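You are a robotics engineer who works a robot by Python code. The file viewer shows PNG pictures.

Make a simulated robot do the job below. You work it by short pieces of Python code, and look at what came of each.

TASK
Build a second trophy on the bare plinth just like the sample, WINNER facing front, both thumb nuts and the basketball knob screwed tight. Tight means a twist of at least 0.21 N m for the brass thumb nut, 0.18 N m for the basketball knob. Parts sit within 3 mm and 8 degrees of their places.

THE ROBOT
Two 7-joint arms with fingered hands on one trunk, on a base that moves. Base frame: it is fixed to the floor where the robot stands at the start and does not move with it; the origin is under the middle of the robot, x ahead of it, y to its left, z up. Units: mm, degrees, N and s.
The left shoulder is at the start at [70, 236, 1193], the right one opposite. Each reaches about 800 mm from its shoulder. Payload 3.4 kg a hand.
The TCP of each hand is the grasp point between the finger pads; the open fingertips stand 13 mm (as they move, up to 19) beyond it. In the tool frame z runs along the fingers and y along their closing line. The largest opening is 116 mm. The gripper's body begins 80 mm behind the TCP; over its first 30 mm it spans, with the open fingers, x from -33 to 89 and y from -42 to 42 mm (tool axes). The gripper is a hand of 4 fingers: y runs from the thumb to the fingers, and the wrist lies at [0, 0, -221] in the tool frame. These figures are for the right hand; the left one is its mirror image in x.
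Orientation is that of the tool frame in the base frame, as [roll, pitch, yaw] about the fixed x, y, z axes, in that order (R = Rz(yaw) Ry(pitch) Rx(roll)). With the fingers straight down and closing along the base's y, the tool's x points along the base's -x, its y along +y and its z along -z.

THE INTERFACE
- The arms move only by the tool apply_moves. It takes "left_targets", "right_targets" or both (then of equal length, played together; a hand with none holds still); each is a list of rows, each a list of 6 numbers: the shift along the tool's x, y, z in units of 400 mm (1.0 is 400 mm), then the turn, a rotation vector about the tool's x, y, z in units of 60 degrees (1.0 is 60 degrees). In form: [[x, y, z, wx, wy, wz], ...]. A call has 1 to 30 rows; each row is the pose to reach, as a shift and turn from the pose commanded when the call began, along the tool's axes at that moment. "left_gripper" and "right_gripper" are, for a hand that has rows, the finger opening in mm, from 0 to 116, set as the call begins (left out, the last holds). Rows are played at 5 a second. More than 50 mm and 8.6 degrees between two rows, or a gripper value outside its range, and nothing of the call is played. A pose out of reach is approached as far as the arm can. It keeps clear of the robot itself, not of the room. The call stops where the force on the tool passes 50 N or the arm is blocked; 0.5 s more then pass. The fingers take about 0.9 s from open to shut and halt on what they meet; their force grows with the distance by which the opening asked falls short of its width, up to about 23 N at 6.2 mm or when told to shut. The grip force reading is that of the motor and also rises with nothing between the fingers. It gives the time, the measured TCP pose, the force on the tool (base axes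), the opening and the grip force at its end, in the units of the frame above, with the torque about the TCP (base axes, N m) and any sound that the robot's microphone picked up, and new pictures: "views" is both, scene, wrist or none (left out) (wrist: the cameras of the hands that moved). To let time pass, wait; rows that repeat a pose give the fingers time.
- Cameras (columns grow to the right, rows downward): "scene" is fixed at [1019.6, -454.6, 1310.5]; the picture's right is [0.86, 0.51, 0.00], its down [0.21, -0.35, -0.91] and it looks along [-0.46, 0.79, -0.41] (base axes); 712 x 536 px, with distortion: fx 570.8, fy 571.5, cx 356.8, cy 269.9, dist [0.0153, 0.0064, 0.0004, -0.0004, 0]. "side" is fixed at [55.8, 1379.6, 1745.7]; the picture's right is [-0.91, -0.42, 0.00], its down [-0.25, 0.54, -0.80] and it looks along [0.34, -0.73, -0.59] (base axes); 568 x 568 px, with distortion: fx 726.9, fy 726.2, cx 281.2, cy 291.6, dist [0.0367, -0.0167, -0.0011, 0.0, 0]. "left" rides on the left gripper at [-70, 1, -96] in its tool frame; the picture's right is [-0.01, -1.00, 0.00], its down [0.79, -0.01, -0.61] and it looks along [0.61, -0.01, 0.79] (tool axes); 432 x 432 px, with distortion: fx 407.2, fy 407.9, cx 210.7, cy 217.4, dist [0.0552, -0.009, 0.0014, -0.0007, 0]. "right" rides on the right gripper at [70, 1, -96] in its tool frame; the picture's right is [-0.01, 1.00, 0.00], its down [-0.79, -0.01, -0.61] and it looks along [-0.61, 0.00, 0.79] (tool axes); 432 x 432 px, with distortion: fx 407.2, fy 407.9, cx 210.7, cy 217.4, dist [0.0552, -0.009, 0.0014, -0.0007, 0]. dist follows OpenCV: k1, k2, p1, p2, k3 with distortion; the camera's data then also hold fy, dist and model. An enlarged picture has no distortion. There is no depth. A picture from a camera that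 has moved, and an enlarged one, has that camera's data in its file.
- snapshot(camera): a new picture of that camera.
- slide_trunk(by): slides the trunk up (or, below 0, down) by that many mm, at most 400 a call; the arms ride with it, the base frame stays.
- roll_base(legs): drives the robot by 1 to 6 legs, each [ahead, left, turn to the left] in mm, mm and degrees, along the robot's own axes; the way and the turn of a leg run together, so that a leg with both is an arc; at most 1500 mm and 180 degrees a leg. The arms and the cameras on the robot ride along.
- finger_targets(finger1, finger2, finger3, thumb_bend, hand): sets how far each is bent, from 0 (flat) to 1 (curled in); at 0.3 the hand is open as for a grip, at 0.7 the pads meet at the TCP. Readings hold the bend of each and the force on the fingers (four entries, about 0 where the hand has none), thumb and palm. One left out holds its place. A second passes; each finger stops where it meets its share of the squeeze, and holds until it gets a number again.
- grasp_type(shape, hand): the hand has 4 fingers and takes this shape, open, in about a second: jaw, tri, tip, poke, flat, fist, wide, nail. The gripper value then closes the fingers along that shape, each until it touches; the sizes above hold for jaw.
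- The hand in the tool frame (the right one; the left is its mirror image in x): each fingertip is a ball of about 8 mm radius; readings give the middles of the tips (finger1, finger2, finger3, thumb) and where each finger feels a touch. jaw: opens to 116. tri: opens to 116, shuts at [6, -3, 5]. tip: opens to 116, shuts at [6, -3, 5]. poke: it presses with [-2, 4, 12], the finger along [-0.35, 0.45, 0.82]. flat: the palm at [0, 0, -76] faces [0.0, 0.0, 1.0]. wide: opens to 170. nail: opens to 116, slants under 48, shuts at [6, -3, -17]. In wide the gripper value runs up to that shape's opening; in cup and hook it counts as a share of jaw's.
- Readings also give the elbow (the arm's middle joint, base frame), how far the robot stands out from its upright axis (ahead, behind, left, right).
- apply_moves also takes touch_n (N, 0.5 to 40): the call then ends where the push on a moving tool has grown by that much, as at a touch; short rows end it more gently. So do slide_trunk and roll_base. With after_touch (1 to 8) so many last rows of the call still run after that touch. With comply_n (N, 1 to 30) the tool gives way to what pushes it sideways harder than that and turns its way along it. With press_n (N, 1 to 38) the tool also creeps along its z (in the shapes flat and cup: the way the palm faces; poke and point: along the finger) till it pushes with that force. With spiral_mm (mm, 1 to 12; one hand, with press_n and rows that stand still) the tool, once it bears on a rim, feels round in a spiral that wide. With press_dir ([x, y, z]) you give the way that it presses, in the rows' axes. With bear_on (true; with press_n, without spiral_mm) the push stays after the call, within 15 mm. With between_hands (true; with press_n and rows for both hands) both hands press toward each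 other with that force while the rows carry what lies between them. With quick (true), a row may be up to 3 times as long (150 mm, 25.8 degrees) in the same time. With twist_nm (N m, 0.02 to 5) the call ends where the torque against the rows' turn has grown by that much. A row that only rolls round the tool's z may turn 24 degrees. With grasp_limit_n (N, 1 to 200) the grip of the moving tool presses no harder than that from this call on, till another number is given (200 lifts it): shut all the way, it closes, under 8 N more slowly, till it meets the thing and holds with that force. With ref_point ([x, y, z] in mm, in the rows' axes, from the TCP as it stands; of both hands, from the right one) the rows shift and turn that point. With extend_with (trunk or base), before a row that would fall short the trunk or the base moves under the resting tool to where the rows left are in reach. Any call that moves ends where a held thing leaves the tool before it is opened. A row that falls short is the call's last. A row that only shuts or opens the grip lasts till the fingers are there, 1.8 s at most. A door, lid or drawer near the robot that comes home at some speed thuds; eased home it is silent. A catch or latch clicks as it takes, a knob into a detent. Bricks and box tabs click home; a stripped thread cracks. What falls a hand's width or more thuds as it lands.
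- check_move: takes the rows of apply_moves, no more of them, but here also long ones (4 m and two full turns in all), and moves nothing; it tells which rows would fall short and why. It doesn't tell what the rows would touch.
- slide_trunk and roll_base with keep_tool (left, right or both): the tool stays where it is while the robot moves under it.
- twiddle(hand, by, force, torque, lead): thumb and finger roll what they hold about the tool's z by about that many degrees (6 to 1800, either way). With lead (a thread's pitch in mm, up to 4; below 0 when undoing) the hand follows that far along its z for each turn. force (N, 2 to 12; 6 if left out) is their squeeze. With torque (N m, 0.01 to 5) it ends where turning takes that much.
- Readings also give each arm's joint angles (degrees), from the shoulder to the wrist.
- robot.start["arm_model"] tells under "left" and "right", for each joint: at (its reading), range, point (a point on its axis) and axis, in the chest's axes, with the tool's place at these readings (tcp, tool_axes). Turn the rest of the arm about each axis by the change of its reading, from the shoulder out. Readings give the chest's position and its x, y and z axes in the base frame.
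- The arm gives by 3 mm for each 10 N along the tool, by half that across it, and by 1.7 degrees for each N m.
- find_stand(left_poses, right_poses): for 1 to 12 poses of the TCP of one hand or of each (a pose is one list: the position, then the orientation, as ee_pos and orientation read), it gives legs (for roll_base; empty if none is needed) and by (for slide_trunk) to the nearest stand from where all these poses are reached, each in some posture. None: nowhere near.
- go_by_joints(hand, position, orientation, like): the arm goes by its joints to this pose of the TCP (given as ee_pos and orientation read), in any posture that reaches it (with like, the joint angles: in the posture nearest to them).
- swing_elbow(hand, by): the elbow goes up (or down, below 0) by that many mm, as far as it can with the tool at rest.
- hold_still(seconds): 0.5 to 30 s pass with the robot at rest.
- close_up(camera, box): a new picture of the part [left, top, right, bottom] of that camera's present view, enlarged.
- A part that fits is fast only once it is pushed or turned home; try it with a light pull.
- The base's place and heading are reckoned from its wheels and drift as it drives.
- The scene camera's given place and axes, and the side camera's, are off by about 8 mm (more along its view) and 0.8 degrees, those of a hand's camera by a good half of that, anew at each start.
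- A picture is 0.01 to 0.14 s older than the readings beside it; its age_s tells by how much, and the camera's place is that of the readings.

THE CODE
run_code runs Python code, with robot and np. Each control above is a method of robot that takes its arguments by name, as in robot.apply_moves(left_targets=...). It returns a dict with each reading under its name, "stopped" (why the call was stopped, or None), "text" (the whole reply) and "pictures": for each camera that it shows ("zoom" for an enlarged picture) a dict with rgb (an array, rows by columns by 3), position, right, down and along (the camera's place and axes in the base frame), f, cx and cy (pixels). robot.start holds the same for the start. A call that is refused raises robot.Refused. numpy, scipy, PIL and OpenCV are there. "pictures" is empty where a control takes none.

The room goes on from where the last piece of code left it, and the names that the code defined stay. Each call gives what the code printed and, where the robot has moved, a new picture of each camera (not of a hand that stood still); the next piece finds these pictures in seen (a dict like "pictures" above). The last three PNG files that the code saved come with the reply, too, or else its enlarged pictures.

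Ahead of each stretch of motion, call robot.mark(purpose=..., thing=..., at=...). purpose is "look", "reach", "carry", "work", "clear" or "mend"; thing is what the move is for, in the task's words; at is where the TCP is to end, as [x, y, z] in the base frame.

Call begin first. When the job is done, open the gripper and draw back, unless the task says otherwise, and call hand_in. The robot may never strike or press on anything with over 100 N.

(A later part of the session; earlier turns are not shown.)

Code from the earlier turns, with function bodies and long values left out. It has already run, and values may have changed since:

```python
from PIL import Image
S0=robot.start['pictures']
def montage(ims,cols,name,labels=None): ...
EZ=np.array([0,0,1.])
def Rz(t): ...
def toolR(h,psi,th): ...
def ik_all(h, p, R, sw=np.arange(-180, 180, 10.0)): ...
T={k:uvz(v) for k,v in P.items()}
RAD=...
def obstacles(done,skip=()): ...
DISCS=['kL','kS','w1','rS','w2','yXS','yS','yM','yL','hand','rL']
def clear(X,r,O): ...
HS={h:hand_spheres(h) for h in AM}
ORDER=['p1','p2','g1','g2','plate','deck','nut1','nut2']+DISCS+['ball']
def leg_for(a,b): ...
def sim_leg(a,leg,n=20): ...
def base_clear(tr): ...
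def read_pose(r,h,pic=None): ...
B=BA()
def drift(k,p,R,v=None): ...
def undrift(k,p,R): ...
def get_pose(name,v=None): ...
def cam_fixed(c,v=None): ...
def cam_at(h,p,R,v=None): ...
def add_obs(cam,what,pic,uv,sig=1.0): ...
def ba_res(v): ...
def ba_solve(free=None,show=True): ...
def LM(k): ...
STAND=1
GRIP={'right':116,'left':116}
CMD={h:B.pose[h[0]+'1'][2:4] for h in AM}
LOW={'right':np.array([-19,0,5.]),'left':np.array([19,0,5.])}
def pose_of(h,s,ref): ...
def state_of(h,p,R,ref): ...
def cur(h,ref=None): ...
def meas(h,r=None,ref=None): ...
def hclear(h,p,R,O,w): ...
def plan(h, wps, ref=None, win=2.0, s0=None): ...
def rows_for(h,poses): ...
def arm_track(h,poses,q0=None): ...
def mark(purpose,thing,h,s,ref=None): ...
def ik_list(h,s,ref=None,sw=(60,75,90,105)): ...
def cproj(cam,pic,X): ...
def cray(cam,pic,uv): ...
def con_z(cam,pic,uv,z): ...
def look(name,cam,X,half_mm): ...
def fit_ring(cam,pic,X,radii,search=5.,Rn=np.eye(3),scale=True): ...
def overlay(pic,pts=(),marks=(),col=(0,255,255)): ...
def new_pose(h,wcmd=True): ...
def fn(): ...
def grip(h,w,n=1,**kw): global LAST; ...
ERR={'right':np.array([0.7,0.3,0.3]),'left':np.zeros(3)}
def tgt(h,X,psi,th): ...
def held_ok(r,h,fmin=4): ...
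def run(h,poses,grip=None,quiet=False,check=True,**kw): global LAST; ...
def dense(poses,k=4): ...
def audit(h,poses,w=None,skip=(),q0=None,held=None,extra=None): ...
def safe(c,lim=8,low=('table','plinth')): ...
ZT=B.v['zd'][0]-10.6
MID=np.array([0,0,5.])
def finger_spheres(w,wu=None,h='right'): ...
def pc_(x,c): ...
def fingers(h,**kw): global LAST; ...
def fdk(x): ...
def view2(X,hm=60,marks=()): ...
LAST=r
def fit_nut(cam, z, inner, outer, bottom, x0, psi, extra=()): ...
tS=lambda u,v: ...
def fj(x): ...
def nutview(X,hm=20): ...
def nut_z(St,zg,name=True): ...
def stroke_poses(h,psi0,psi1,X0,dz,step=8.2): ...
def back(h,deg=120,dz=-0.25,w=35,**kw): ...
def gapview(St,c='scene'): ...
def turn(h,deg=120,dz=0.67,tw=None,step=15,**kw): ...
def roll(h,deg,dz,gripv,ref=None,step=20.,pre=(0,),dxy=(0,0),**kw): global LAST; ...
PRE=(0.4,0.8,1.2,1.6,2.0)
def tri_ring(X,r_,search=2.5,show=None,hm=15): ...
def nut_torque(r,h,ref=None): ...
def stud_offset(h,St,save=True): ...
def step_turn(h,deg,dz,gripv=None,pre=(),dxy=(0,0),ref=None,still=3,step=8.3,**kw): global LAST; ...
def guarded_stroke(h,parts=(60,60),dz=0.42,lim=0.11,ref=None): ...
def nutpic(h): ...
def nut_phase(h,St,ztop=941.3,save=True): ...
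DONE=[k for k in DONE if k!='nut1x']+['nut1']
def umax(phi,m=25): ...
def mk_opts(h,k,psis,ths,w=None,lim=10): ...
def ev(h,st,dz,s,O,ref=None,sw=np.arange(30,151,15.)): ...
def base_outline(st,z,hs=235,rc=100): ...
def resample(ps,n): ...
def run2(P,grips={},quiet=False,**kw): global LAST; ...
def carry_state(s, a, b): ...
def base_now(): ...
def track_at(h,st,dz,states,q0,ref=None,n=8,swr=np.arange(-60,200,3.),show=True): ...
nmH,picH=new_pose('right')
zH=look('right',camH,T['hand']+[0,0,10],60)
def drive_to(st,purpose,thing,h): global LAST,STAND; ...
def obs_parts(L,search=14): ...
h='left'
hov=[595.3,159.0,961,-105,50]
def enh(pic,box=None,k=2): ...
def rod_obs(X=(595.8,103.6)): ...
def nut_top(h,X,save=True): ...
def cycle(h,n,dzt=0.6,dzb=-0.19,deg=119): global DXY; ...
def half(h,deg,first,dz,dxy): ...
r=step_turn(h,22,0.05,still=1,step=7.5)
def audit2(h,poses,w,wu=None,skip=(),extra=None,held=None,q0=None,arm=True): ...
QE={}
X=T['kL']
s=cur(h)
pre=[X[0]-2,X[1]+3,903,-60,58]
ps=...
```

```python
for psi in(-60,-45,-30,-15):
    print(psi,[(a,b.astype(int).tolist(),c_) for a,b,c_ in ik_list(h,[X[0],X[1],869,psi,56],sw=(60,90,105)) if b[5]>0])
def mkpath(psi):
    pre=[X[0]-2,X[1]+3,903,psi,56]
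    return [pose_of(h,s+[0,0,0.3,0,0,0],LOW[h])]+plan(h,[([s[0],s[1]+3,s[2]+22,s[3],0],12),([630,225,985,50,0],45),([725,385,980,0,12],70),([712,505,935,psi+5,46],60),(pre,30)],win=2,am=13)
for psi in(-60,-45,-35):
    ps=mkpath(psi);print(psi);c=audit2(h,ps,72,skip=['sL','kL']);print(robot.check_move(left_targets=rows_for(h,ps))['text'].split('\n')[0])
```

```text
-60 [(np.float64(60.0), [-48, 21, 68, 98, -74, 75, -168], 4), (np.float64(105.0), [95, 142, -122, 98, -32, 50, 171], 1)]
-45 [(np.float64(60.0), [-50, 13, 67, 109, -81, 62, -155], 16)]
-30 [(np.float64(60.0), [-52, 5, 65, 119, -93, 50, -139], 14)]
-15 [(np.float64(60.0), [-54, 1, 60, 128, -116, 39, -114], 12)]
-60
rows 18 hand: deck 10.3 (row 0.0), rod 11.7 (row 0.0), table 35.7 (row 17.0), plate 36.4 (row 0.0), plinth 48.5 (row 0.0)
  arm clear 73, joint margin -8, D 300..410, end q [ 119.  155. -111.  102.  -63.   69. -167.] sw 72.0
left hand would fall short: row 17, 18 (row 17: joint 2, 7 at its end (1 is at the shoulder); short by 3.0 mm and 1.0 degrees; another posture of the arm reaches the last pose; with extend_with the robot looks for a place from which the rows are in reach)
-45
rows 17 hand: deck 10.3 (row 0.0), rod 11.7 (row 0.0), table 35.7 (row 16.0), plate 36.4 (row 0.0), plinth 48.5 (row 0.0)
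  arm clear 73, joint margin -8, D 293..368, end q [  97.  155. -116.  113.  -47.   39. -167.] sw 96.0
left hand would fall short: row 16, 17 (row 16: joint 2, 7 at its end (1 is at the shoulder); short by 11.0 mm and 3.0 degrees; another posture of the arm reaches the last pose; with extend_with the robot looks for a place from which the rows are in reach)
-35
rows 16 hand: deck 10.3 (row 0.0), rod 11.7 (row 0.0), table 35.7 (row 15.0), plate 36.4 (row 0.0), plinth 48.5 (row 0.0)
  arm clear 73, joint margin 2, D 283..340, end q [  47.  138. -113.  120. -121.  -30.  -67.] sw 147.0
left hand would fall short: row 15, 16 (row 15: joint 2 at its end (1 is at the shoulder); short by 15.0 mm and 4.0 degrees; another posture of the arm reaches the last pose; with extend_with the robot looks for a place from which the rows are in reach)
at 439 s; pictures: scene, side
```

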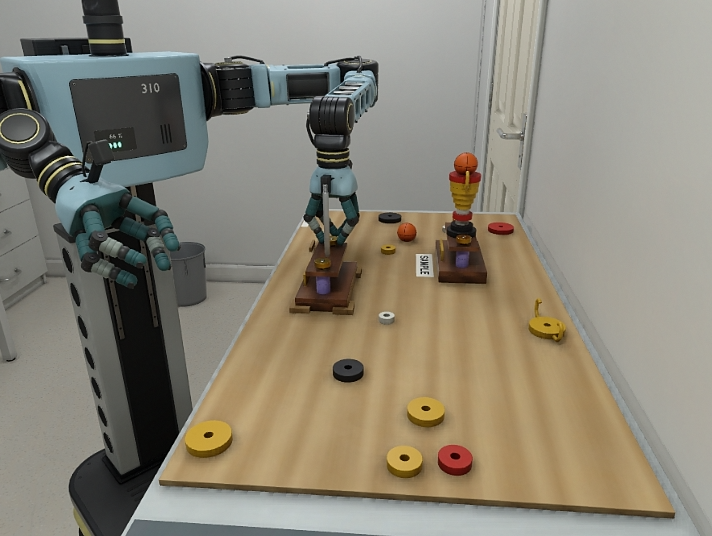

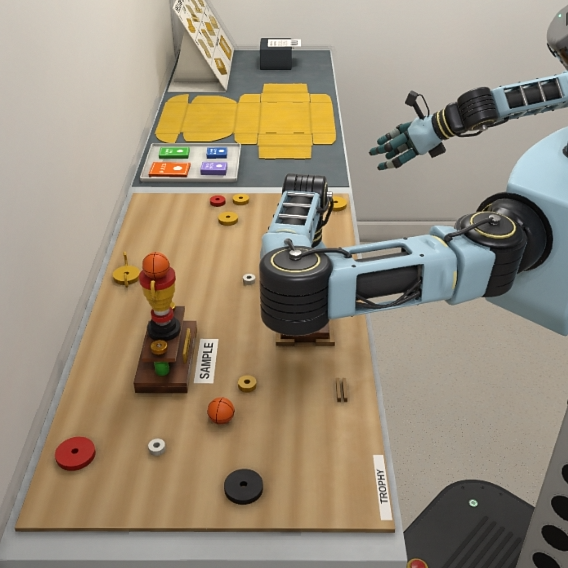

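```python
camH=cam_at('right',*get_pose(nmH));f=fit_ring(camH,zH,T['hand'],[27.8,5.45],4,scale=False);C0=con_z(camH,zH,f['uv'],T['hand'][2]);print(C0,f['radii'],f['ok'])
pR=np.array([(615,310),(690,335),(775,312),(830,222),(800,182),(760,185)])/2;pL=np.array([(235,172),(168,152),(132,95),(228,15)])/2
a_,b_=con_z(camH,zH,pR[1],ZT+5.3),con_z(camH,zH,pL[1],ZT+5.3);al=np.degrees(np.arctan2(*(b_-a_)[1::-1]));print(a_,b_,(a_+b_)/2,'azimuth',al)
n_=np.array([-np.sin(np.radians(al)),np.cos(np.radians(al)),0]);e_=np.array([np.cos(np.radians(al)),np.sin(np.radians(al)),0]);c_=(a_+b_)/2
for P_ in(pR,pL):
    out=[]
    for p_ in P_:
        o,d=cray(camH,zH,p_);Xp=o+d*((c_-o)@n_)/(d@n_);out.append((round((Xp-c_)@e_,1),round(Xp[2]-C0[2],1)))
    print([(float(a),float(b)) for a,b in out])
ims=[]
for c in('scene','side'):
    cf=cam_fixed(c);ims.append(Image.fromarray(look(c,cf,np.array([843.7,238.4,1010]),95)['rgb']))
montage(ims,2,fn())
```

```text
[963.92 -19.92 869.85] [27.84  5.41] [0.97 1.  ]
[970.85 -58.29 864.6 ] [956.45  18.07 864.6 ] [963.65 -20.11 864.6 ] azimuth 100.67945684693063
[(-28.1, -5.5), (-38.9, -5.2), (-46.9, 3.5), (-46.4, 20.2), (-40.3, 24.5), (-36.1, 22.1)]
[(28.8, -4.6), (38.9, -5.2), (46.1, 2.4), (36.4, 20.5)]
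at 439 s; pictures: p081.png
```

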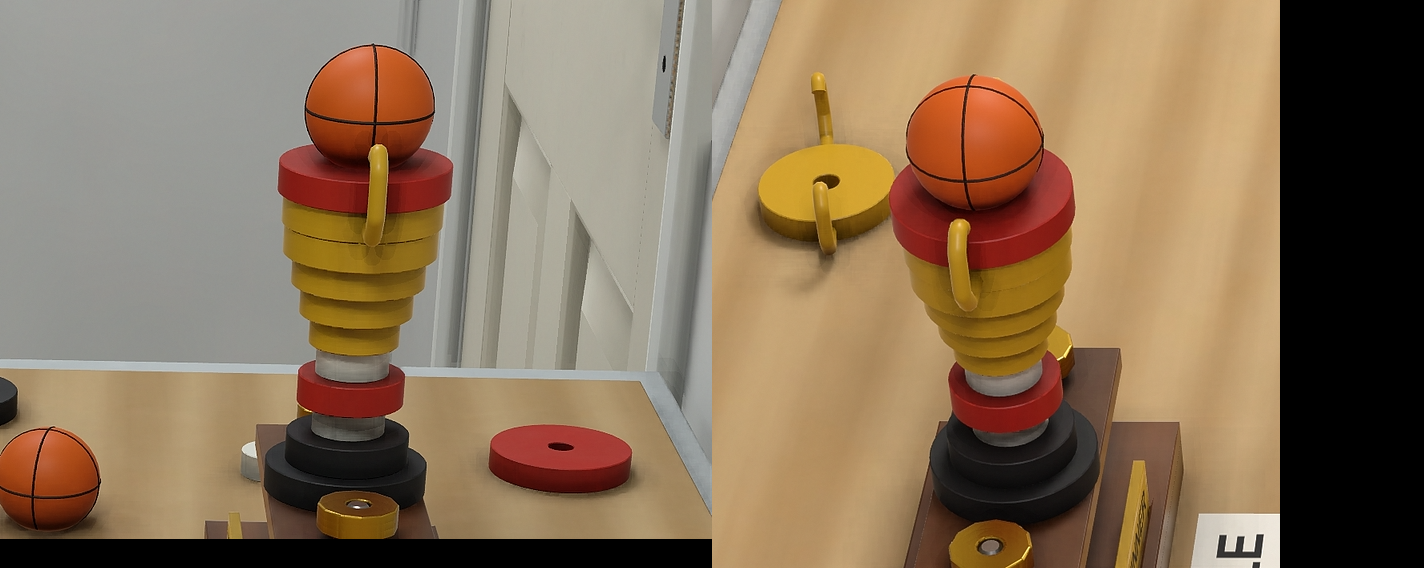

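```python
HPTS=np.array([(28,-5.3),(39,-5.3),(46.5,3),(46.5,20),(40.5,24),(36.3,21.5)]);HPTS=np.concatenate([np.linspace(a,b,5) for a,b in zip(HPTS[:-1],HPTS[1:])])
def handle_pts(C,al):
    e=np.array([np.cos(np.radians(al)),np.sin(np.radians(al)),0]);return np.concatenate([C+sg*HPTS[:,:1]*e+HPTS[:,1:]*EZ for sg in(1,-1)])
def fine_fingers(w,wu,h):
    S=finger_spheres(w,wu,h).reshape(4,8,4);return np.concatenate([np.linspace(S[:,i],S[:,i+1],3) for i in range(7)]).reshape(-1,4)
PALM=np.array([(x,y,-86,8) for x in(-25,-12,0,12,25) for y in(-30,-15,0,15,30)],float)
def handle_clear(h,s,HP,w,wu,ref=None):
    p,R=pose_of(h,s,LOW[h] if ref is None else ref);S=np.concatenate([fine_fingers(w,wu,h),PALM,HS[h]]);X=p+S[:,:3]@R.T
    return (np.linalg.norm(X[:,None]-HP[None],axis=-1)-S[:,3:]-2.8).min()
C0=np.array([964.3,-20.3,869.85]);HP=handle_pts(C0,100.7)
Ow=obstacles(ORDER[:ORDER.index('hand')],skip=['hand','handles','table'])
for th in(45,55,60,65,70):
    print(th,end=': ')
    for psi in(-40,-45,-50,-55,-60,-70):
        s_=[C0[0],C0[1],868.3,psi,th];a=min(handle_clear('left',s_,HP,w,w) for w in(54,68));b=min(handle_clear('left',s_,HP,54,wu) for wu in range(-4,69,6))
        c=hclear('left',*pose_of('left',s_,LOW['left']),Ow,68);t=hclear('left',*pose_of('left',s_,LOW['left']),{'t':obstacles(DONE)['table']},68)
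        print('%d open %.0f shut %.0f %s %.0f t%.0f|'%(psi,a,b,c[1],c[0],t[0]),end=' ')
    print()
```

```text
45: -40 open -0 shut -7 wall 15 t1| -45 open 3 shut -6 wall 14 t1| -50 open 7 shut -5 wall 13 t1| -55 open 10 shut -4 wall 12 t1| -60 open 14 shut -2 wall 9 t1| -70 open 20 shut -1 wall 4 t1| 
55: -40 open 4 shut -1 wall 19 t1| -45 open 7 shut 1 wall 18 t1| -50 open 10 shut 2 wall 17 t1| -55 open 12 shut 3 wall 16 t1| -60 open 14 shut 4 wall 14 t1| -70 open 20 shut 5 wall 8 t1| 
60: -40 open 6 shut 3 wall 21 t1| -45 open 8 shut 4 wall 20 t1| -50 open 9 shut 5 wall 18 t1| -55 open 11 shut 6 shand 11 t1| -60 open 13 shut 7 shand 6 t1| -70 open 18 shut 9 wall 9 t1| 
65: -40 open 7 shut 6 wall 23 t1| -45 open 8 shut 7 snutR 17 t1| -50 open 9 shut 9 snutR 6 t1| -55 open 11 shut 10 snutR -0 t1| -60 open 13 shut 11 shand -4 t1| -70 open 18 shut 12 shand 6 t1| 
70: -40 open 9 shut 9 sdeck 16 t1| -45 open 9 shut 9 snutR 4 t1| -50 open 10 shut 10 snutR -10 t1| -55 open 12 shut 12 snutR -19 t1| -60 open 14 shut 14 snutR -22 t1| -70 open 18 shut 15 sdeck -7 t1|
at 439 s; pictures: none, as the robot has not moved
```

```python
def marg(h,st,dz,s,ref=None,sws=(75,90,105)):
    c=np.array([st[0],st[1],1190+dz]);Rb_=Rz(np.radians(st[2]));p,R=pose_of(h,s,LOW[h] if ref is None else ref);r=ik_all(h,Rb_.T@(p-c),Rb_.T@R,np.array(sws,float))
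    if r is None: return -99,None,0
    Q,el,w,S,mg,D=r;ok=(Q[:,5]>0)&(Q[:,2]<10)&(Q[:,0]>-10);
    if not ok.any(): return -98,None,D
    m_=np.minimum(mg.min(1),Q[:,5])[ok];i=m_.argmax();return min(m_[i],580-D),Q[ok][i],D
def scan(h,st,dz,X,psis,th,O=None,w=60,ref=None):
    out=[]
    for psi in psis:
        s_=[X[0],X[1],X[2],psi,th]
        if O is not None and hclear(h,*pose_of(h,s_,LOW[h] if ref is None else ref),O,w)[0]<10: continue
        m_=marg(h,st,dz,s_,ref)[0]
        if m_>8: out.append('%d:%d'%(psi,m_))
    return ' '.join(out)
for st,dz in(((161,70,-22),-100),((165,60,-17),-100)):
    print('==',st,dz,'hand',marg('left',st,dz,[964.3,-20.3,868.3,-47,60]))
    for k in DISCS:
        if k=='hand': continue
        hh='left' if k in('kL','w2','yXS','rL') else 'right';O=obstacles(ORDER[:ORDER.index(k)],skip=[k,'table'])
        print(k,hh,scan(hh,st,dz,[T[k][0],T[k][1],868.3],range(-90,91,15),55,O,2*RAD[k]+14))
    for hh in('left','right'):
        for zz in(936,1000,1078): print('place',hh,zz,scan(hh,st,dz,[595,103.5,zz],range(-120,121,15),55))
    print('ball pick',scan('left',st,dz,T['ball'],range(-180,181,30),0,ref=MID));print('ball top',scan('left',st,dz,[595,103.5,1075],range(-180,181,30),0,ref=MID))
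```

```text
== (161, 70, -22) -100 hand (np.float64(27.368881596572237), array([  72.64,   29.93,  -71.47,   46.62,  -88.51,   28.29, -111.98]), np.float64(552.6311184034278))
kL left -75:11 -45:9 -30:15 -15:13 0:11 15:13 30:8 45:9 60:15 75:17
kS right -60:12 -45:20 -30:19 -15:14 0:12 15:22 30:36 45:41 60:28 75:8
w1 right 15:19 60:38 75:18
rS right 15:36
w2 left -30:24 -15:27 0:27 15:16 60:23
yXS left -30:9 45:10
yS right -75:13 -60:26 -45:23 -30:21 -15:23 0:35 15:36 30:34
yM right -60:16 -45:25 -30:22 -15:22 0:30 15:36 30:39 45:20
yL right -60:12 30:22 45:27 60:11 90:8
rL left -15:37 0:35 15:33 30:26
place left 936 -120:13 -105:21 -90:10
place left 1000 -120:19 -105:22 -90:12
place left 1078 -120:25 -105:27 -90:17 -75:8
place right 936 0:12 15:20 30:26 45:31 60:37 75:36 90:30 105:14
place right 1000 0:12 15:22 30:30 45:33 60:38 75:36 90:31 105:18
place right 1078 0:13 15:22 30:30 45:35 60:37 75:35 90:29 105:17
ball pick -180:23 -150:23 -90:19 -60:23 -30:23 0:23 30:23 60:23 90:23 120:23 150:23 180:23
ball top -150:10 -120:14 -90:14 -60:14 -30:14 0:14 30:14 60:14 90:14 120:14 150:14
== (165, 60, -17) -100 hand (np.float64(14.097089748403164), array([  75.27,   20.16,  -73.72,   36.51,  -79.68,   29.03, -121.95]), np.float64(565.9029102515968))
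kL left -75:11 -45:9 -30:19 -15:20 0:16 15:18 30:8 45:10 60:16 75:17 90:8
kS right -60:8 -45:16 -30:20 -15:13 0:10 15:19 30:29 45:38 60:32 75:13
w1 right 15:16 60:40 75:24
rS right 15:36 30:32
w2 left -45:15 -30:22 -15:17 0:25 15:17 60:24
yXS left -30:12 45:11
yS right -75:23 -60:26 -45:21 -30:18 -15:20 0:33 15:37 30:41 45:14
yM right -60:26 -45:24 -30:20 -15:19 0:24 15:38 30:38 45:28
yL right -60:8 30:16 60:13
rL left -15:27 0:34 15:32 30:27
place left 936 -120:12 -105:24 -90:13
place left 1000 -120:18 -105:25 -90:15
place left 1078 -120:24 -105:30 -90:20 -75:11
place right 936 0:14 15:23 30:25 45:27 60:32 75:41 90:37 105:19
place right 1000 0:15 15:24 30:27 45:28 60:33 75:41 90:37 105:23
place right 1078 0:16 15:25 30:32 45:33 60:38 75:40 90:36 105:25 120:10
ball pick -180:23 -150:23 -90:18 -60:23 -30:23 0:23 30:23 60:23 90:23 120:23 150:23 180:23
ball top -150:8 -120:14 -90:14 -60:14 -30:14 0:14 30:14 60:14 90:14 120:14 150:14
at 439 s; pictures: none, as the robot has not moved
```

```python
stB=np.array([161,72,-22.]);a0=base_now();leg=leg_for(a0,stB);tr=sim_leg(a0,leg);print(leg,base_clear(tr))
park=carry_state([668,536,1040,-30,55],stB,a0);print(park)
s=cur(h)
ps=[pose_of(h,s+[0,0,0.3,0,0,0],LOW[h])]+plan(h,[([s[0],s[1]+3,s[2]+22,s[3],0],12),([632,225,985,50,0],45),([735,385,1010,-5,15],70),(park,55)],win=2,am=13)
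c=audit2(h,ps,72,skip=['sL']);safe(c,8)
for hh,s_ in(('left',park),('right',cur('right'))):
    O=obstacles(DONE);print(hh,[(round(x[0]),x[1]) for x in [hclear(hh,*pose_of(hh,carry_state(s_,a0,t_),LOW[hh]),O,116) for t_ in tr[::5].tolist()+[tr[-1]]]])
mark('clear','second brass thumb nut',h,park)
r=run(h,ps,grip=72,quick=True)
```

```text
[np.float64(112.63244889120958), np.float64(-148.50598274716313), np.float64(20.41722737148261)] (25, -14)
[ 781.96  514.69 1040.    -50.42   55.  ]
rows 16 hand: deck 10.3 (row 0.0), rod 11.7 (row 0.0), plate 36.4 (row 0.0), plinth 48.5 (row 0.0), scol 66.3 (row 7.8)
  arm clear 73, joint margin 8, D 319..410, end q [ 130.  138.  -97.  102.  -77.   76. -135.] sw 54.0
left [(152, 'ball'), (156, 'ball'), (163, 'ball'), (165, 'kL'), (167, 'kL')]
right [(163, 'table'), (157, 'yL'), (152, 'yL'), (152, 'yL'), (159, 'yL')]
t 444.3 stopped: None | meas [ 784.28  515.43 1039.68  -50.44   54.6    -0.23] | meas-cmd [ 2.32  0.74 -0.32 -0.03 -0.4  -0.23] 
  F [-0.66 -0.47 -1.1 ] Tq [0.06 0.01 0.01] w 71.0 gf 0.1 ff [0.1, 0.0, 0.0, 0.0, 0.0, 0.0] 
  q [122.6, 137.3, -95.7, 101.6, -72.1, 71.4, -135.6] elbow [ 388.39  652.64 1087.5 ] chest z 1188.4
  > left joints allow a turn about the tool's z of: [40.0, -360.0]
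at 444 s; pictures: scene, left, side
```

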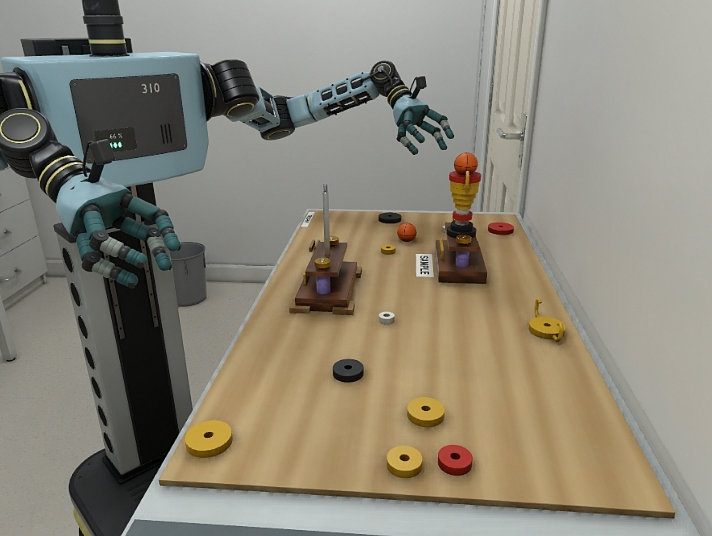

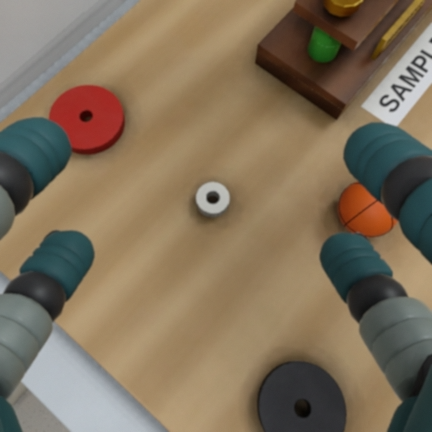

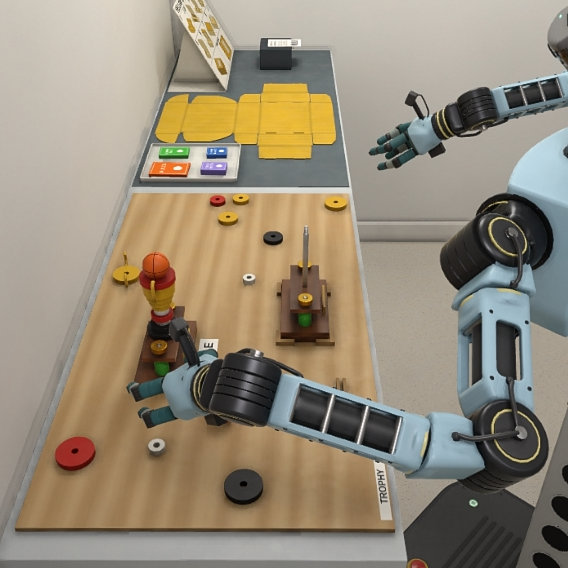

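```python
r=drive_to(stB,'reach','large black disc','left')
print([(k,np.round(cproj(cam_at(hh,*drift(STAND,*read_pose(r,hh))),r['pictures'].get(hh) or S0[hh],T[k])).tolist()) for hh,ks in(('left',['kL','w2','ball','yXS']),('right',['kS','yM','yS','rS','yL'])) for k in ks])
```

```text
leg [ 112.6 -148.5   20.4] (25, -14)
['stands out: [567.0, 263.0, 695.0, 550.0]', 'chest position: [119.8, 147.8, 1189.5]', 'chest axes: [[0.9983, 0.0582, -0.0015], [-0.0582, 0.9983, 0.0001], [0.0016, 0.0, 1.0]]'] None base [162.59  78.88 -22.02] t 446.2
left cur [ 669.73  542.73 1039.93  -30.02   55.      0.  ] meas-cur [ 2.71 -4.99  0.59 -0.13 -0.5  -0.23]
right cur [ 584.46 -276.1  1030.06   -1.91   55.      0.  ] meas-cur [-1.47 -2.75 -0.2   0.27  0.1   0.06]
[('kL', [209.0, 272.0]), ('w2', [205.0, 87.0]), ('ball', [336.0, 137.0]), ('yXS', [436.0, 138.0]), ('kS', [66.0, 202.0]), ('yM', [179.0, 77.0]), ('yS', [293.0, 100.0]), ('rS', [278.0, 43.0]), ('yL', [293.0, 416.0])]
at 446 s; pictures: scene, right, left, side
```

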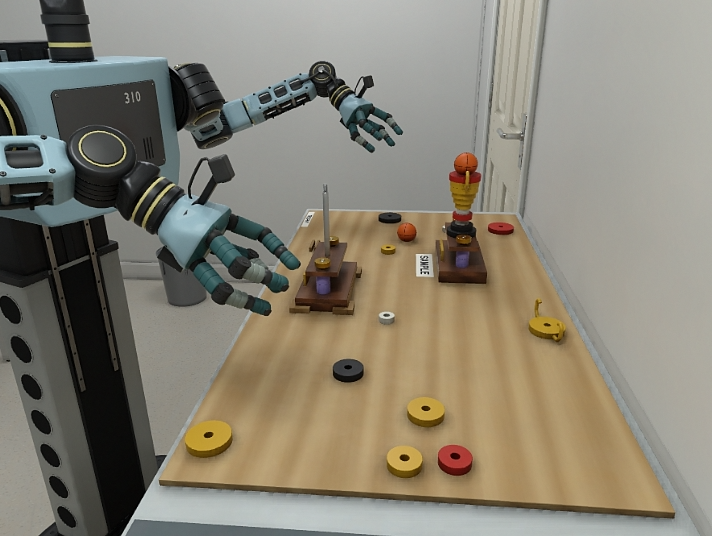

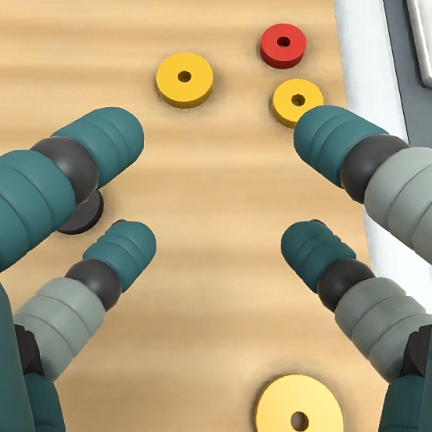

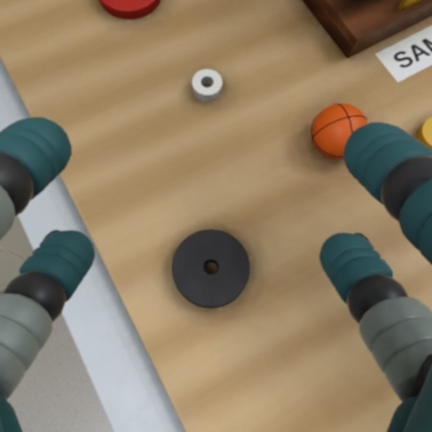

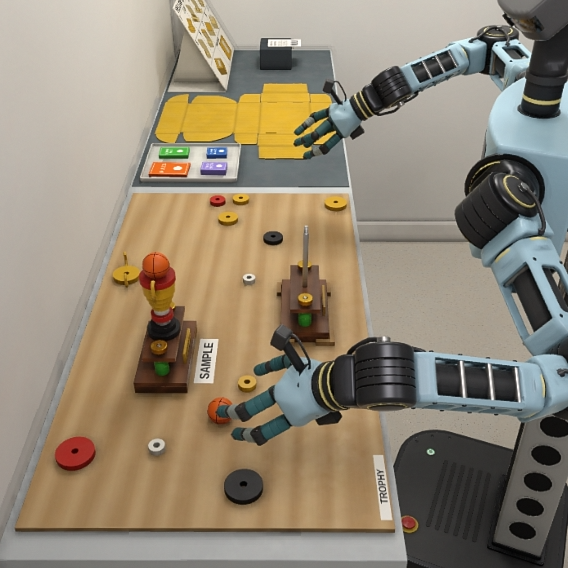

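```python
PEND=[];names=obs_parts({'left':['kL','w2'],'right':['yM','rS','yL']},search=9)
for o in PEND: add_obs(*o)
PEND=[];old=dict(B.v);ba_solve(show=False);print('d',B.v['d',3],B.sd['d',3],'cost',(ba_res(B.v)**2).sum(),len(ba_res(B.v)))
for k in DISCS+['ball']: print(k,LM(k),LM(k)-old['l',k])
for nm in names: print(nm,B.v['p',nm])
print('base',base_now())
for hh in('left','right'): print(hh,cur(hh),meas(hh)-cur(hh),state_of(hh,*get_pose(names[hh=='right']),LOW[hh])-cur(hh))
```

```text
left kL seen-model [ 2.9  -3.53  0.  ] [28.81  5.74] [0.74 0.97]
left w2 seen-model [ 2.79 -4.43  0.  ] [12.91  5.4 ] [0.99 1.  ]
right yM seen-model [-1.27 -4.31  0.  ] [23.39  5.43] [0.96 1.  ]
right rS seen-model [-1.57 -4.1   0.  ] [18.94  5.42] [0.96 1.  ]
right yL seen-model [-1.15 -3.09  0.  ] [26.61  5.78] [0.56 0.79]
d [-7.54 -4.42 -0.16  0.  ] [0.85 1.12 0.12 0.19] cost 85.9983345690584 679
kL [693.16 524.03 869.72] [ 0.13  0.09 -0.12]
kS [ 660.19 -167.84  869.69] [ 0.02 -0.05 -0.14]
w1 [707.52  -7.73 869.53] [ 0.05 -0.03 -0.14]
rS [ 798.27 -336.47  869.6 ] [ 0.02 -0.07 -0.18]
w2 [833.55 448.43 869.73] [ 0.17  0.01 -0.14]
yXS [697.73 304.63 869.64] [ 0.1   0.02 -0.13]
yS [ 741.94 -344.05  869.68] [-0.   -0.09 -0.16]
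yM [ 767.28 -252.93  869.74] [ 0.01 -0.11 -0.16]
yL [ 511.09 -324.11  869.72] [-0.03 -0.06 -0.13]
hand [964.67 -20.89 869.68] [ 0.09 -0.07 -0.17]
rL [958.32 461.12 869.77] [ 0.18  0.03 -0.15]
ball [736.9  382.08 877.59] [ 0.13  0.04 -0.12]
l_49 [-0.05 -0.07 -0.17  0.    0.02  0.  ]
r_50 [ 0.03  0.06  0.17  0.01 -0.02 -0.02]
base [161.84  80.23 -21.76]
left [ 666.89  546.36 1039.94  -29.76   55.      0.  ] [ 2.73 -4.98  0.59 -0.13 -0.5  -0.23] [ 2.49 -5.55  0.1  -0.05 -0.5  -0.25]
right [ 585.3  -272.85 1030.06   -1.65   55.      0.  ] [-1.46 -2.76 -0.2   0.27  0.1   0.06] [-1.26 -2.82 -0.53  0.27  0.1   0.08]
at 446 s; pictures: p082.png
```

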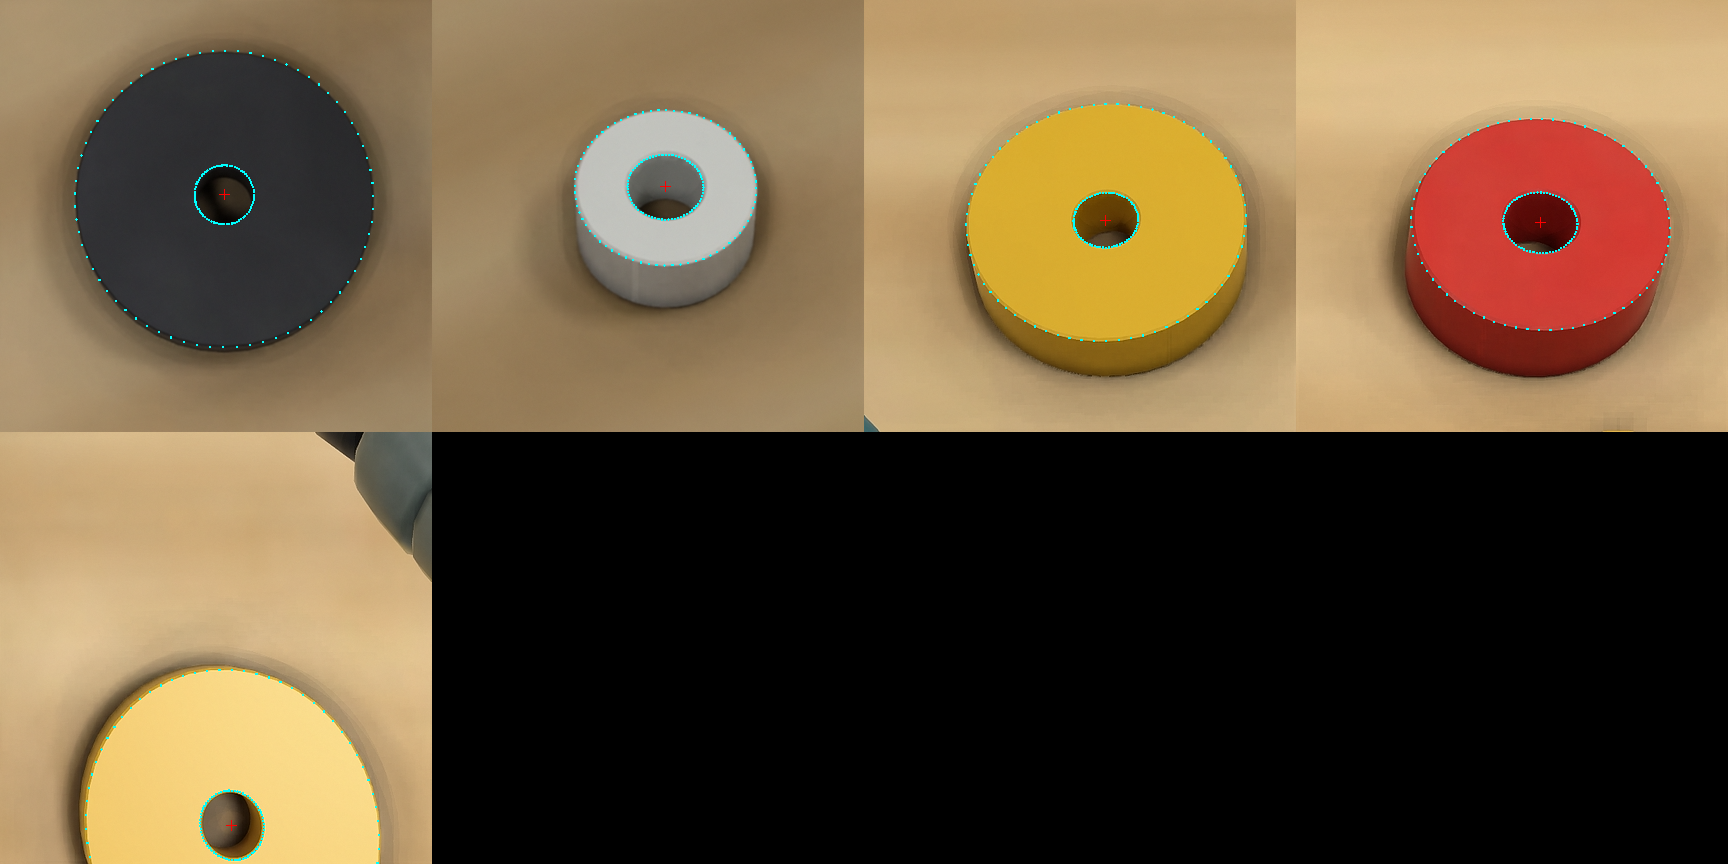

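```python
for k in T:
    if k not in DONE: T[k]=LM(k)
for hh,nm in zip(('left','right'),names):
    s_=cur(hh);e=state_of(hh,*get_pose(nm),LOW[hh]);s_[:2]=e[:2];CMD[hh]=undrift(STAND,*pose_of(hh,s_,LOW[hh]));ERR[hh]=np.zeros(3)
ims=[];RT=tri_ring(np.array([595.3,103.5,1060]),2.95,show=ims);print('rod tip',RT)
for c in('scene','side'):
    cf=cam_fixed(c);z=look(c,cf,RT-[0,0,8],15);u,v=cproj(cf,z,RT-[0,0,8]);ims.append(Image.fromarray(z['rgb']).crop((int(u-72),int(v-72),int(u+72),int(v+72))).resize((432,432),Image.LANCZOS))
montage(ims,4,fn())
def trunk(by):
    global LAST
    z0=LAST['chest position'][2];r=robot.slide_trunk(by=float(by));LAST=r;dz=r['chest position'][2]-z0
    for hh in CMD: CMD[hh]=(CMD[hh][0]+[0,0,by],CMD[hh][1])
    print('trunk',dz,r['stopped'],[(hh,(meas(hh)-cur(hh))[:3]) for hh in CMD]);return r
mark('reach','large black disc','left',list(T['kL'][:2])+[868.2,-30,55])
r=trunk(-100)
```

```text
rod tip [ 595.37  101.06 1059.54]
trunk -100.09999999999991 None [('left', array([-1.69,  1.88,  0.19])), ('right', array([-0.23,  0.4 , -0.41]))]
at 448 s; pictures: scene, right, left, side, p083.png
```

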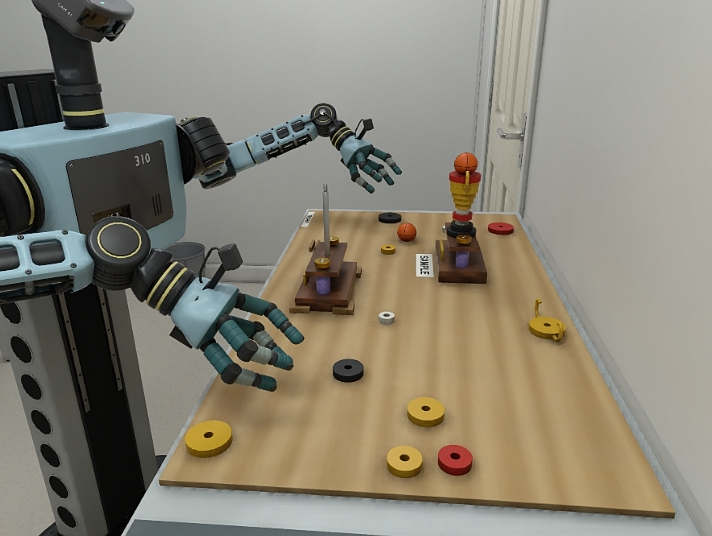

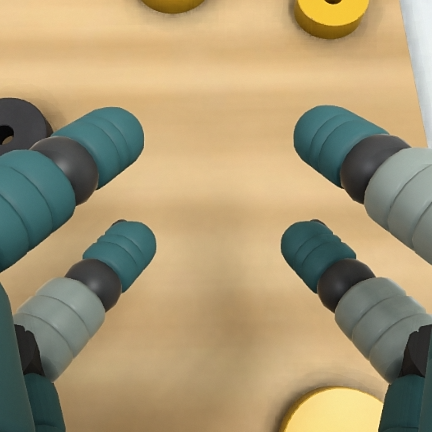

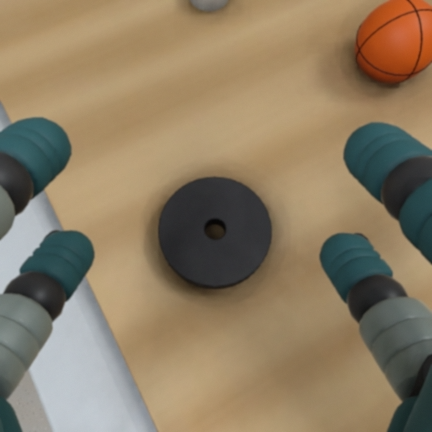

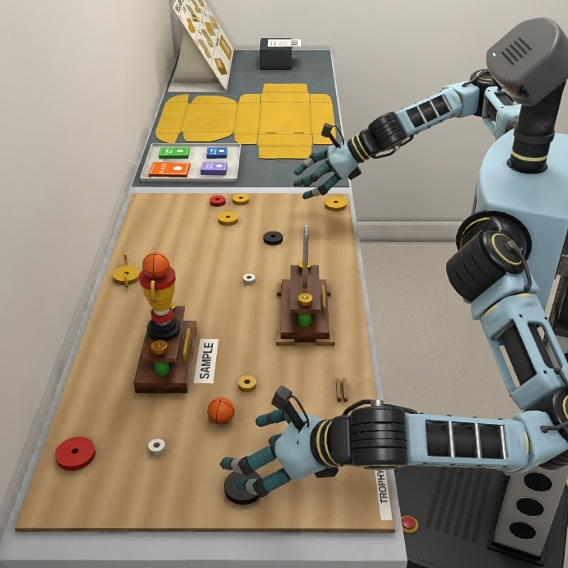

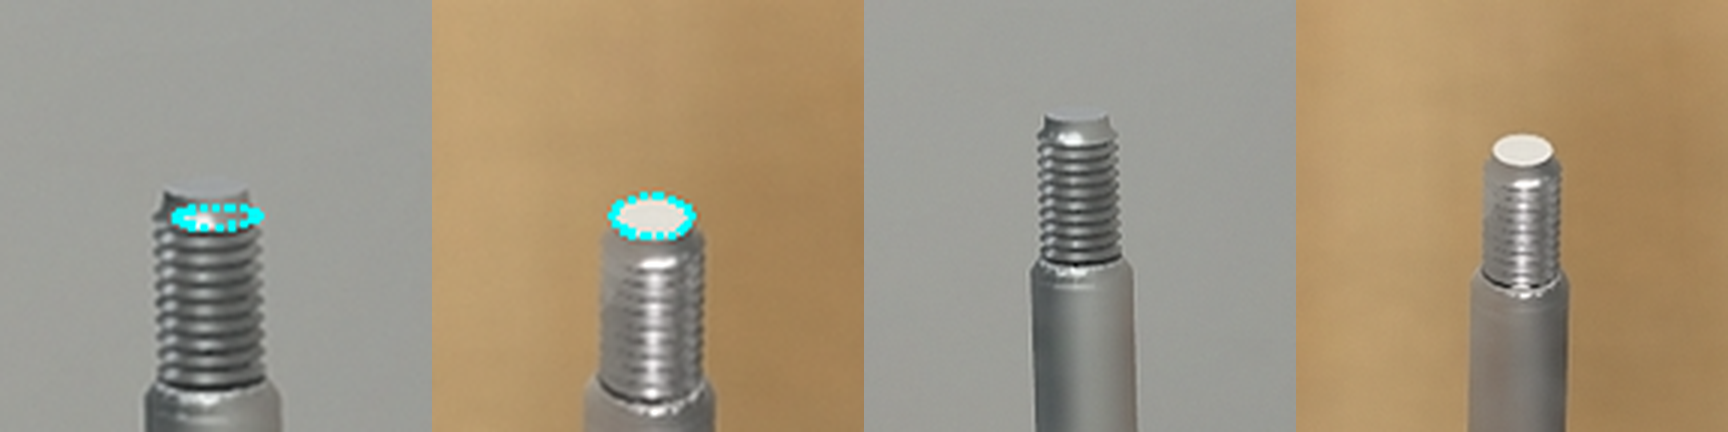

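```python
def rod_tip(guess,save=False):
    cs=cam_fixed('side');z=look('side',cs,guess,15);f=fit_ring(cs,z,guess,[2.95],3.5,scale=False);Xo=con_z(cs,z,f['uv'],guess[2])
    return Xo,f['ok'],cray(cs,z,f['uv'])
cf=cam_fixed('scene');z=look('scene',cf,np.array([595.3,103.5,1060]),15);f=fit_ring(cf,z,np.array([595.3,103.5,1060]),[2.95],2.5,scale=False);u,v=f['uv']
uv=(int(u-54)+207.5/4-.5,int(v-54)+190.5/4-.5);ob=[cray(cf,z,uv),rod_tip(np.array([595.3,103.5,1060]))[2]]
A_=sum(np.eye(3)-np.outer(d,d) for o,d in ob);RT=np.linalg.solve(A_,sum((np.eye(3)-np.outer(d,d))@o for o,d in ob));print('rod tip',RT)
ZT=859.1;ZP=ZT+8.9
def see_disc(h,k,save=True):
    X=T[k];nm,pic=new_pose(h);pt,Rt=get_pose(nm);cam=cam_at(h,pt,Rt);pin=pt+Rt@LOW[h];z=look(h,cam,X,RAD[k]+6)
    f=fit_ring(cam,z,X,[RAD[k],5.45],4.5,scale=False);Xo=con_z(cam,z,f['uv'],X[2])
    if save: overlay(z,f['pts'],[f['uv']]).save(fn())
    print(k,'seen',Xo,f['radii'],f['ok'],'pinch',pin,'disc-pinch',Xo-pin);return Xo,pin
def lat(h,psi): return (0.6 if h=='left' else 0.)*np.array([-np.sin(np.radians(psi)),np.cos(np.radians(psi))])
def descend(h,k,psi=None,th=None):
    Xo,pin=see_disc(h,k,save=False);s=cur(h);g=s.copy();g[:2]+=(Xo-pin)[:2]-lat(h,s[3]);g[2]+=ZP-pin[2]
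    if psi is not None: g[3]=psi
    if th is not None: g[4]=th
    a=g.copy();a[2]+=16
    ps=plan(h,[(a,12),(g,5)],win=1.0);c=audit2(h,ps,GRIP[h],skip=[k,'handles'] if k=='hand' else [k]);c.pop('table');safe(c,6)
    r=run(h,ps,touch_n=4);return see_disc(h,k)
h='left';Xo,pin=descend(h,'kL')
```

```text
rod tip [ 594.84  103.13 1060.94]
kL seen [692.03 525.51 869.72] [28.89  5.79] [0.82 0.83] pinch [668.08 542.75 939.85] disc-pinch [ 23.94 -17.23 -70.13]
rows 10 hand: table 1.0 (row 9.0), ball 75.2 (row 9.0), w2 125.0 (row 9.0), yXS 148.5 (row 9.0), splinth 178.4 (row 9.0)
  arm clear 84, joint margin 8, D 410..415, end q [ 132.  139. -110.  100.  -79.   65. -140.] sw 60.0
t 451.9 stopped: None | meas [691.28 523.27 868.13 -29.68  54.5   -0.23] | meas-cmd [-1.74  0.22  0.04  0.07 -0.5  -0.23] 
  F [-1.16 -0.12  0.  ] Tq [ 0.02  0.04 -0.03] w 71.0 gf 0.0 ff [0.0, 0.1, 0.0, 0.0, 0.0, 0.1] 
  q [125.7, 138.4, -109.3, 100.8, -74.8, 61.3, -140.4] elbow [259.97 517.77 973.4 ] chest z 1089.7
  > left joints allow a turn about the tool's z of: [30.0, -360.0]
kL seen [692.72 524.68 869.72] [28.86  5.8 ] [0.75 0.94] pinch [691.37 522.99 867.64] disc-pinch [1.36 1.69 2.07]
at 452 s; pictures: scene, left, side, p084.png
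```

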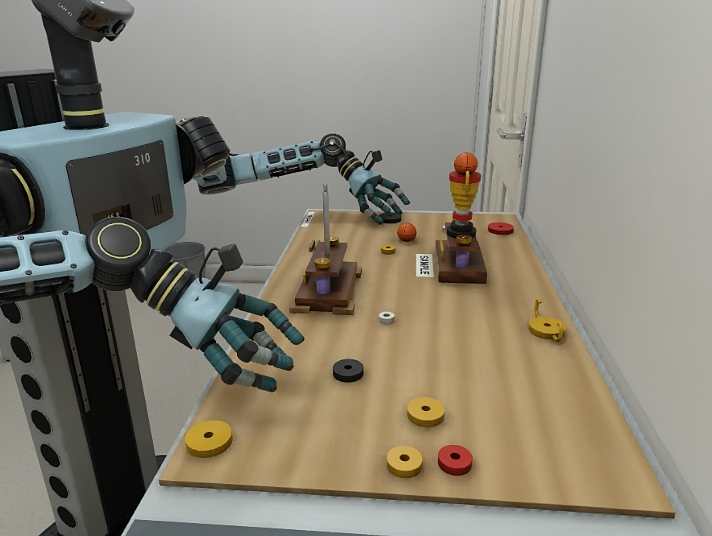

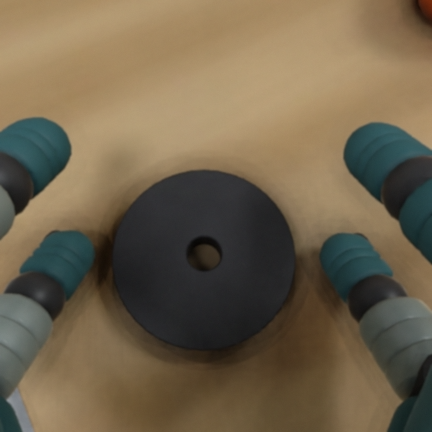

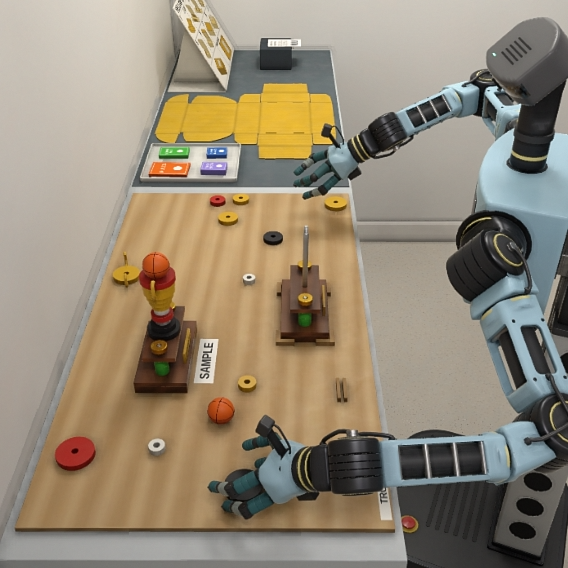

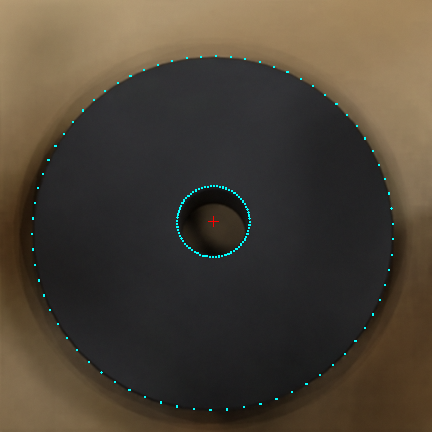

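```python
def close_on(h,Xo,pin,lim=14,dz=0.):
    s=cur(h);d=np.r_[(Xo-pin)[:2]-lat(h,s[3]),dz]
    ps=[pose_of(h,s+np.r_[d*t,0,0,0]+[0,0,0,0.1*i,0,0],LOW[h]) for i,t in enumerate((0.8,1,1,1,1))]
    r=run(h,ps,grip=0,grasp_limit_n=lim,check=False,quiet=True);print('t',r['time_s'],'ff',r[h+'_finger forces'],'F',r[h+'_wrist_force'],'tips',r[h+'_fingertips']);held_ok(r,h);return r
def held_spheres(h,k,th,dz=-3.6):
    R=toolR(h,0,th);a=np.radians(np.arange(0,360,30));P=np.c_[(RAD[k]-5)*np.cos(a),(RAD[k]-5)*np.sin(a),0*a+dz];P=np.vstack([P,[0,0,dz]]);return np.c_[P@R+LOW[h],np.full(len(P),5.4)]
def RODO(): return {'rod':('c',RT[0],RT[1],5,RT[2])}
r=close_on(h,Xo,pin);Xo,pin=see_disc(h,'kL');HT=Xo[2]-pin[2]
s=cur(h);hov=[RT[0],RT[1],RT[2]+9+8.7,-102,55]
ps=plan(h,[([s[0],s[1],s[2]+22,s[3],55],12),([655,330,1030,-68,55],46),([604,150,1084,-98,55],40),(hov,18)],win=2)
c=audit2(h,ps,54,-4,skip=['kL'],held=held_spheres(h,'kL',55),extra=RODO())
```

```text
t 453.5 ff [0.0, 0.6, 0.3, 0.0, 0.0, 0.0] F [-0.1, 0.1, 0.4] tips [[-18.5, 24.9, 5.3], [19.0, 35.6, 4.9], [19.4, -35.7, 5.2], [-18.7, -21.2, 2.8]]
Traceback (most recent call last):
  File "code152", line 8, in <module>
    r=close_on(h,Xo,pin);Xo,pin=see_disc(h,'kL');HT=Xo[2]-pin[2]
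  File "code152", line 4, in close_on
    r=run(h,ps,grip=0,grasp_limit_n=lim,check=False,quiet=True);print('t',r['time_s'],'ff',r[h+'_finger forces'],'F',r[h+'_wrist_force'],'tips',r[h+'_fingertips']);held_ok(r,h);return r
                                                                                                                                                                    ~~~~~~~^^^^^
  File "code40", line 3, in held_ok
    ff=r[h+'_finger forces'];assert ff[1]>fmin and ff[2]>fmin,ff
                                    ^^^^^^^^^^^^^^^^^^^^^^^^^
AssertionError: [0.0, 0.6, 0.3, 0.0, 0.0, 0.0]
at 454 s; pictures: scene, left, side
```

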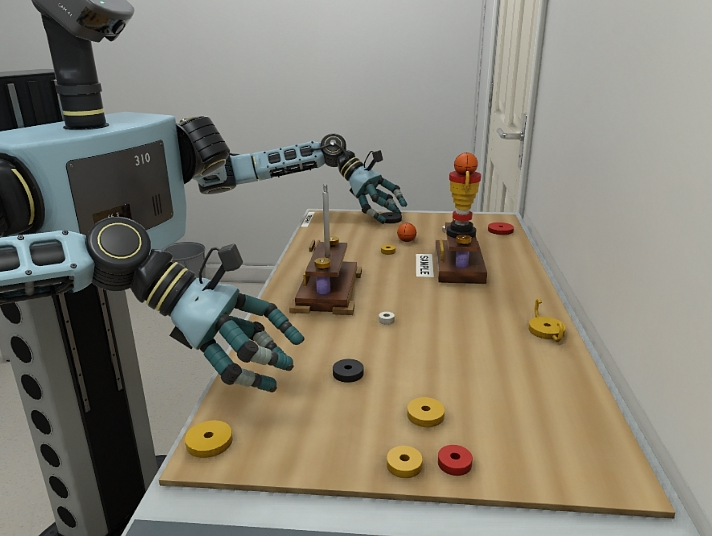

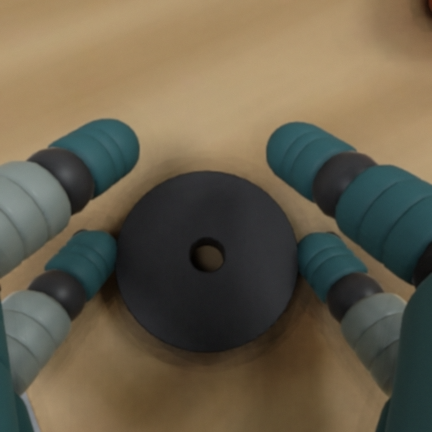

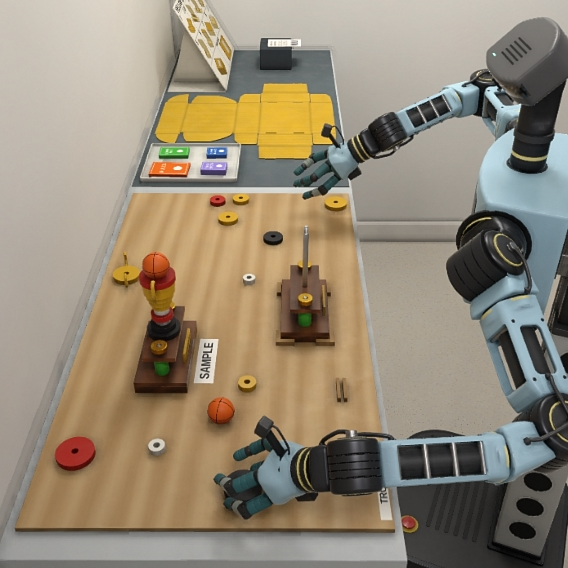

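```python
r=grip(h,0);held_ok(r,h)
Xo,pin=see_disc(h,'kL');HT=Xo[2]-pin[2]
s=cur(h);hov=[RT[0],RT[1],RT[2]+9+8.7,-102,55]
ps=plan(h,[([s[0],s[1],s[2]+22,s[3],55],12),([655,330,1030,-68,55],46),([604,150,1084,-98,55],40),(hov,18)],win=2)
c=audit2(h,ps,54,-4,skip=['kL'],held=held_spheres(h,'kL',55),extra=RODO())
```

```text
t 455.8 stopped: None | meas [692.99 524.88 868.14 -29.3   54.4   -0.17] | meas-cmd [-1.09  0.65  0.06  0.06 -0.6  -0.17] 
  F [-0.75 -0.2   0.5 ] Tq [ 0.03 -0.    0.01] w 14.8 gf 13.7 ff [0.1, 12.0, 12.0, 0.0, 0.1, 0.0] 
  q [125.6, 138.1, -109.4, 100.5, -75.0, 60.9, -140.0] elbow [260.01 522.61 973.6 ] chest z 1089.7
  > left joints allow a turn about the tool's z of: [30.0, -360.0]
  tips [[-18.5, 7.4, 4.0], [19.1, 32.7, 3.7], [19.2, -33.3, 3.1], [-19.0, -3.1, 3.3]] [None, [18.4, 28.2, 4.3], [17.8, -27.8, 4.1], None]
kL seen [692.48 525.8  869.72] [28.96  5.89] [0.42 0.89] pinch [692.47 524.61 868.11] disc-pinch [0.01 1.19 1.6 ]
rows 18 hand: table 2.9 (row 0.0), rod 8.7 (row 17.0), ball 56.9 (row 4.2), yXS 115.3 (row 5.2), w2 115.8 (row 2.2)
  arm clear 93, joint margin 9, D 344..415, end q [ 138.   83. -115.  119.  -36.   67. -136.] sw 84.0
at 456 s; pictures: scene, left, side, p085.png
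```

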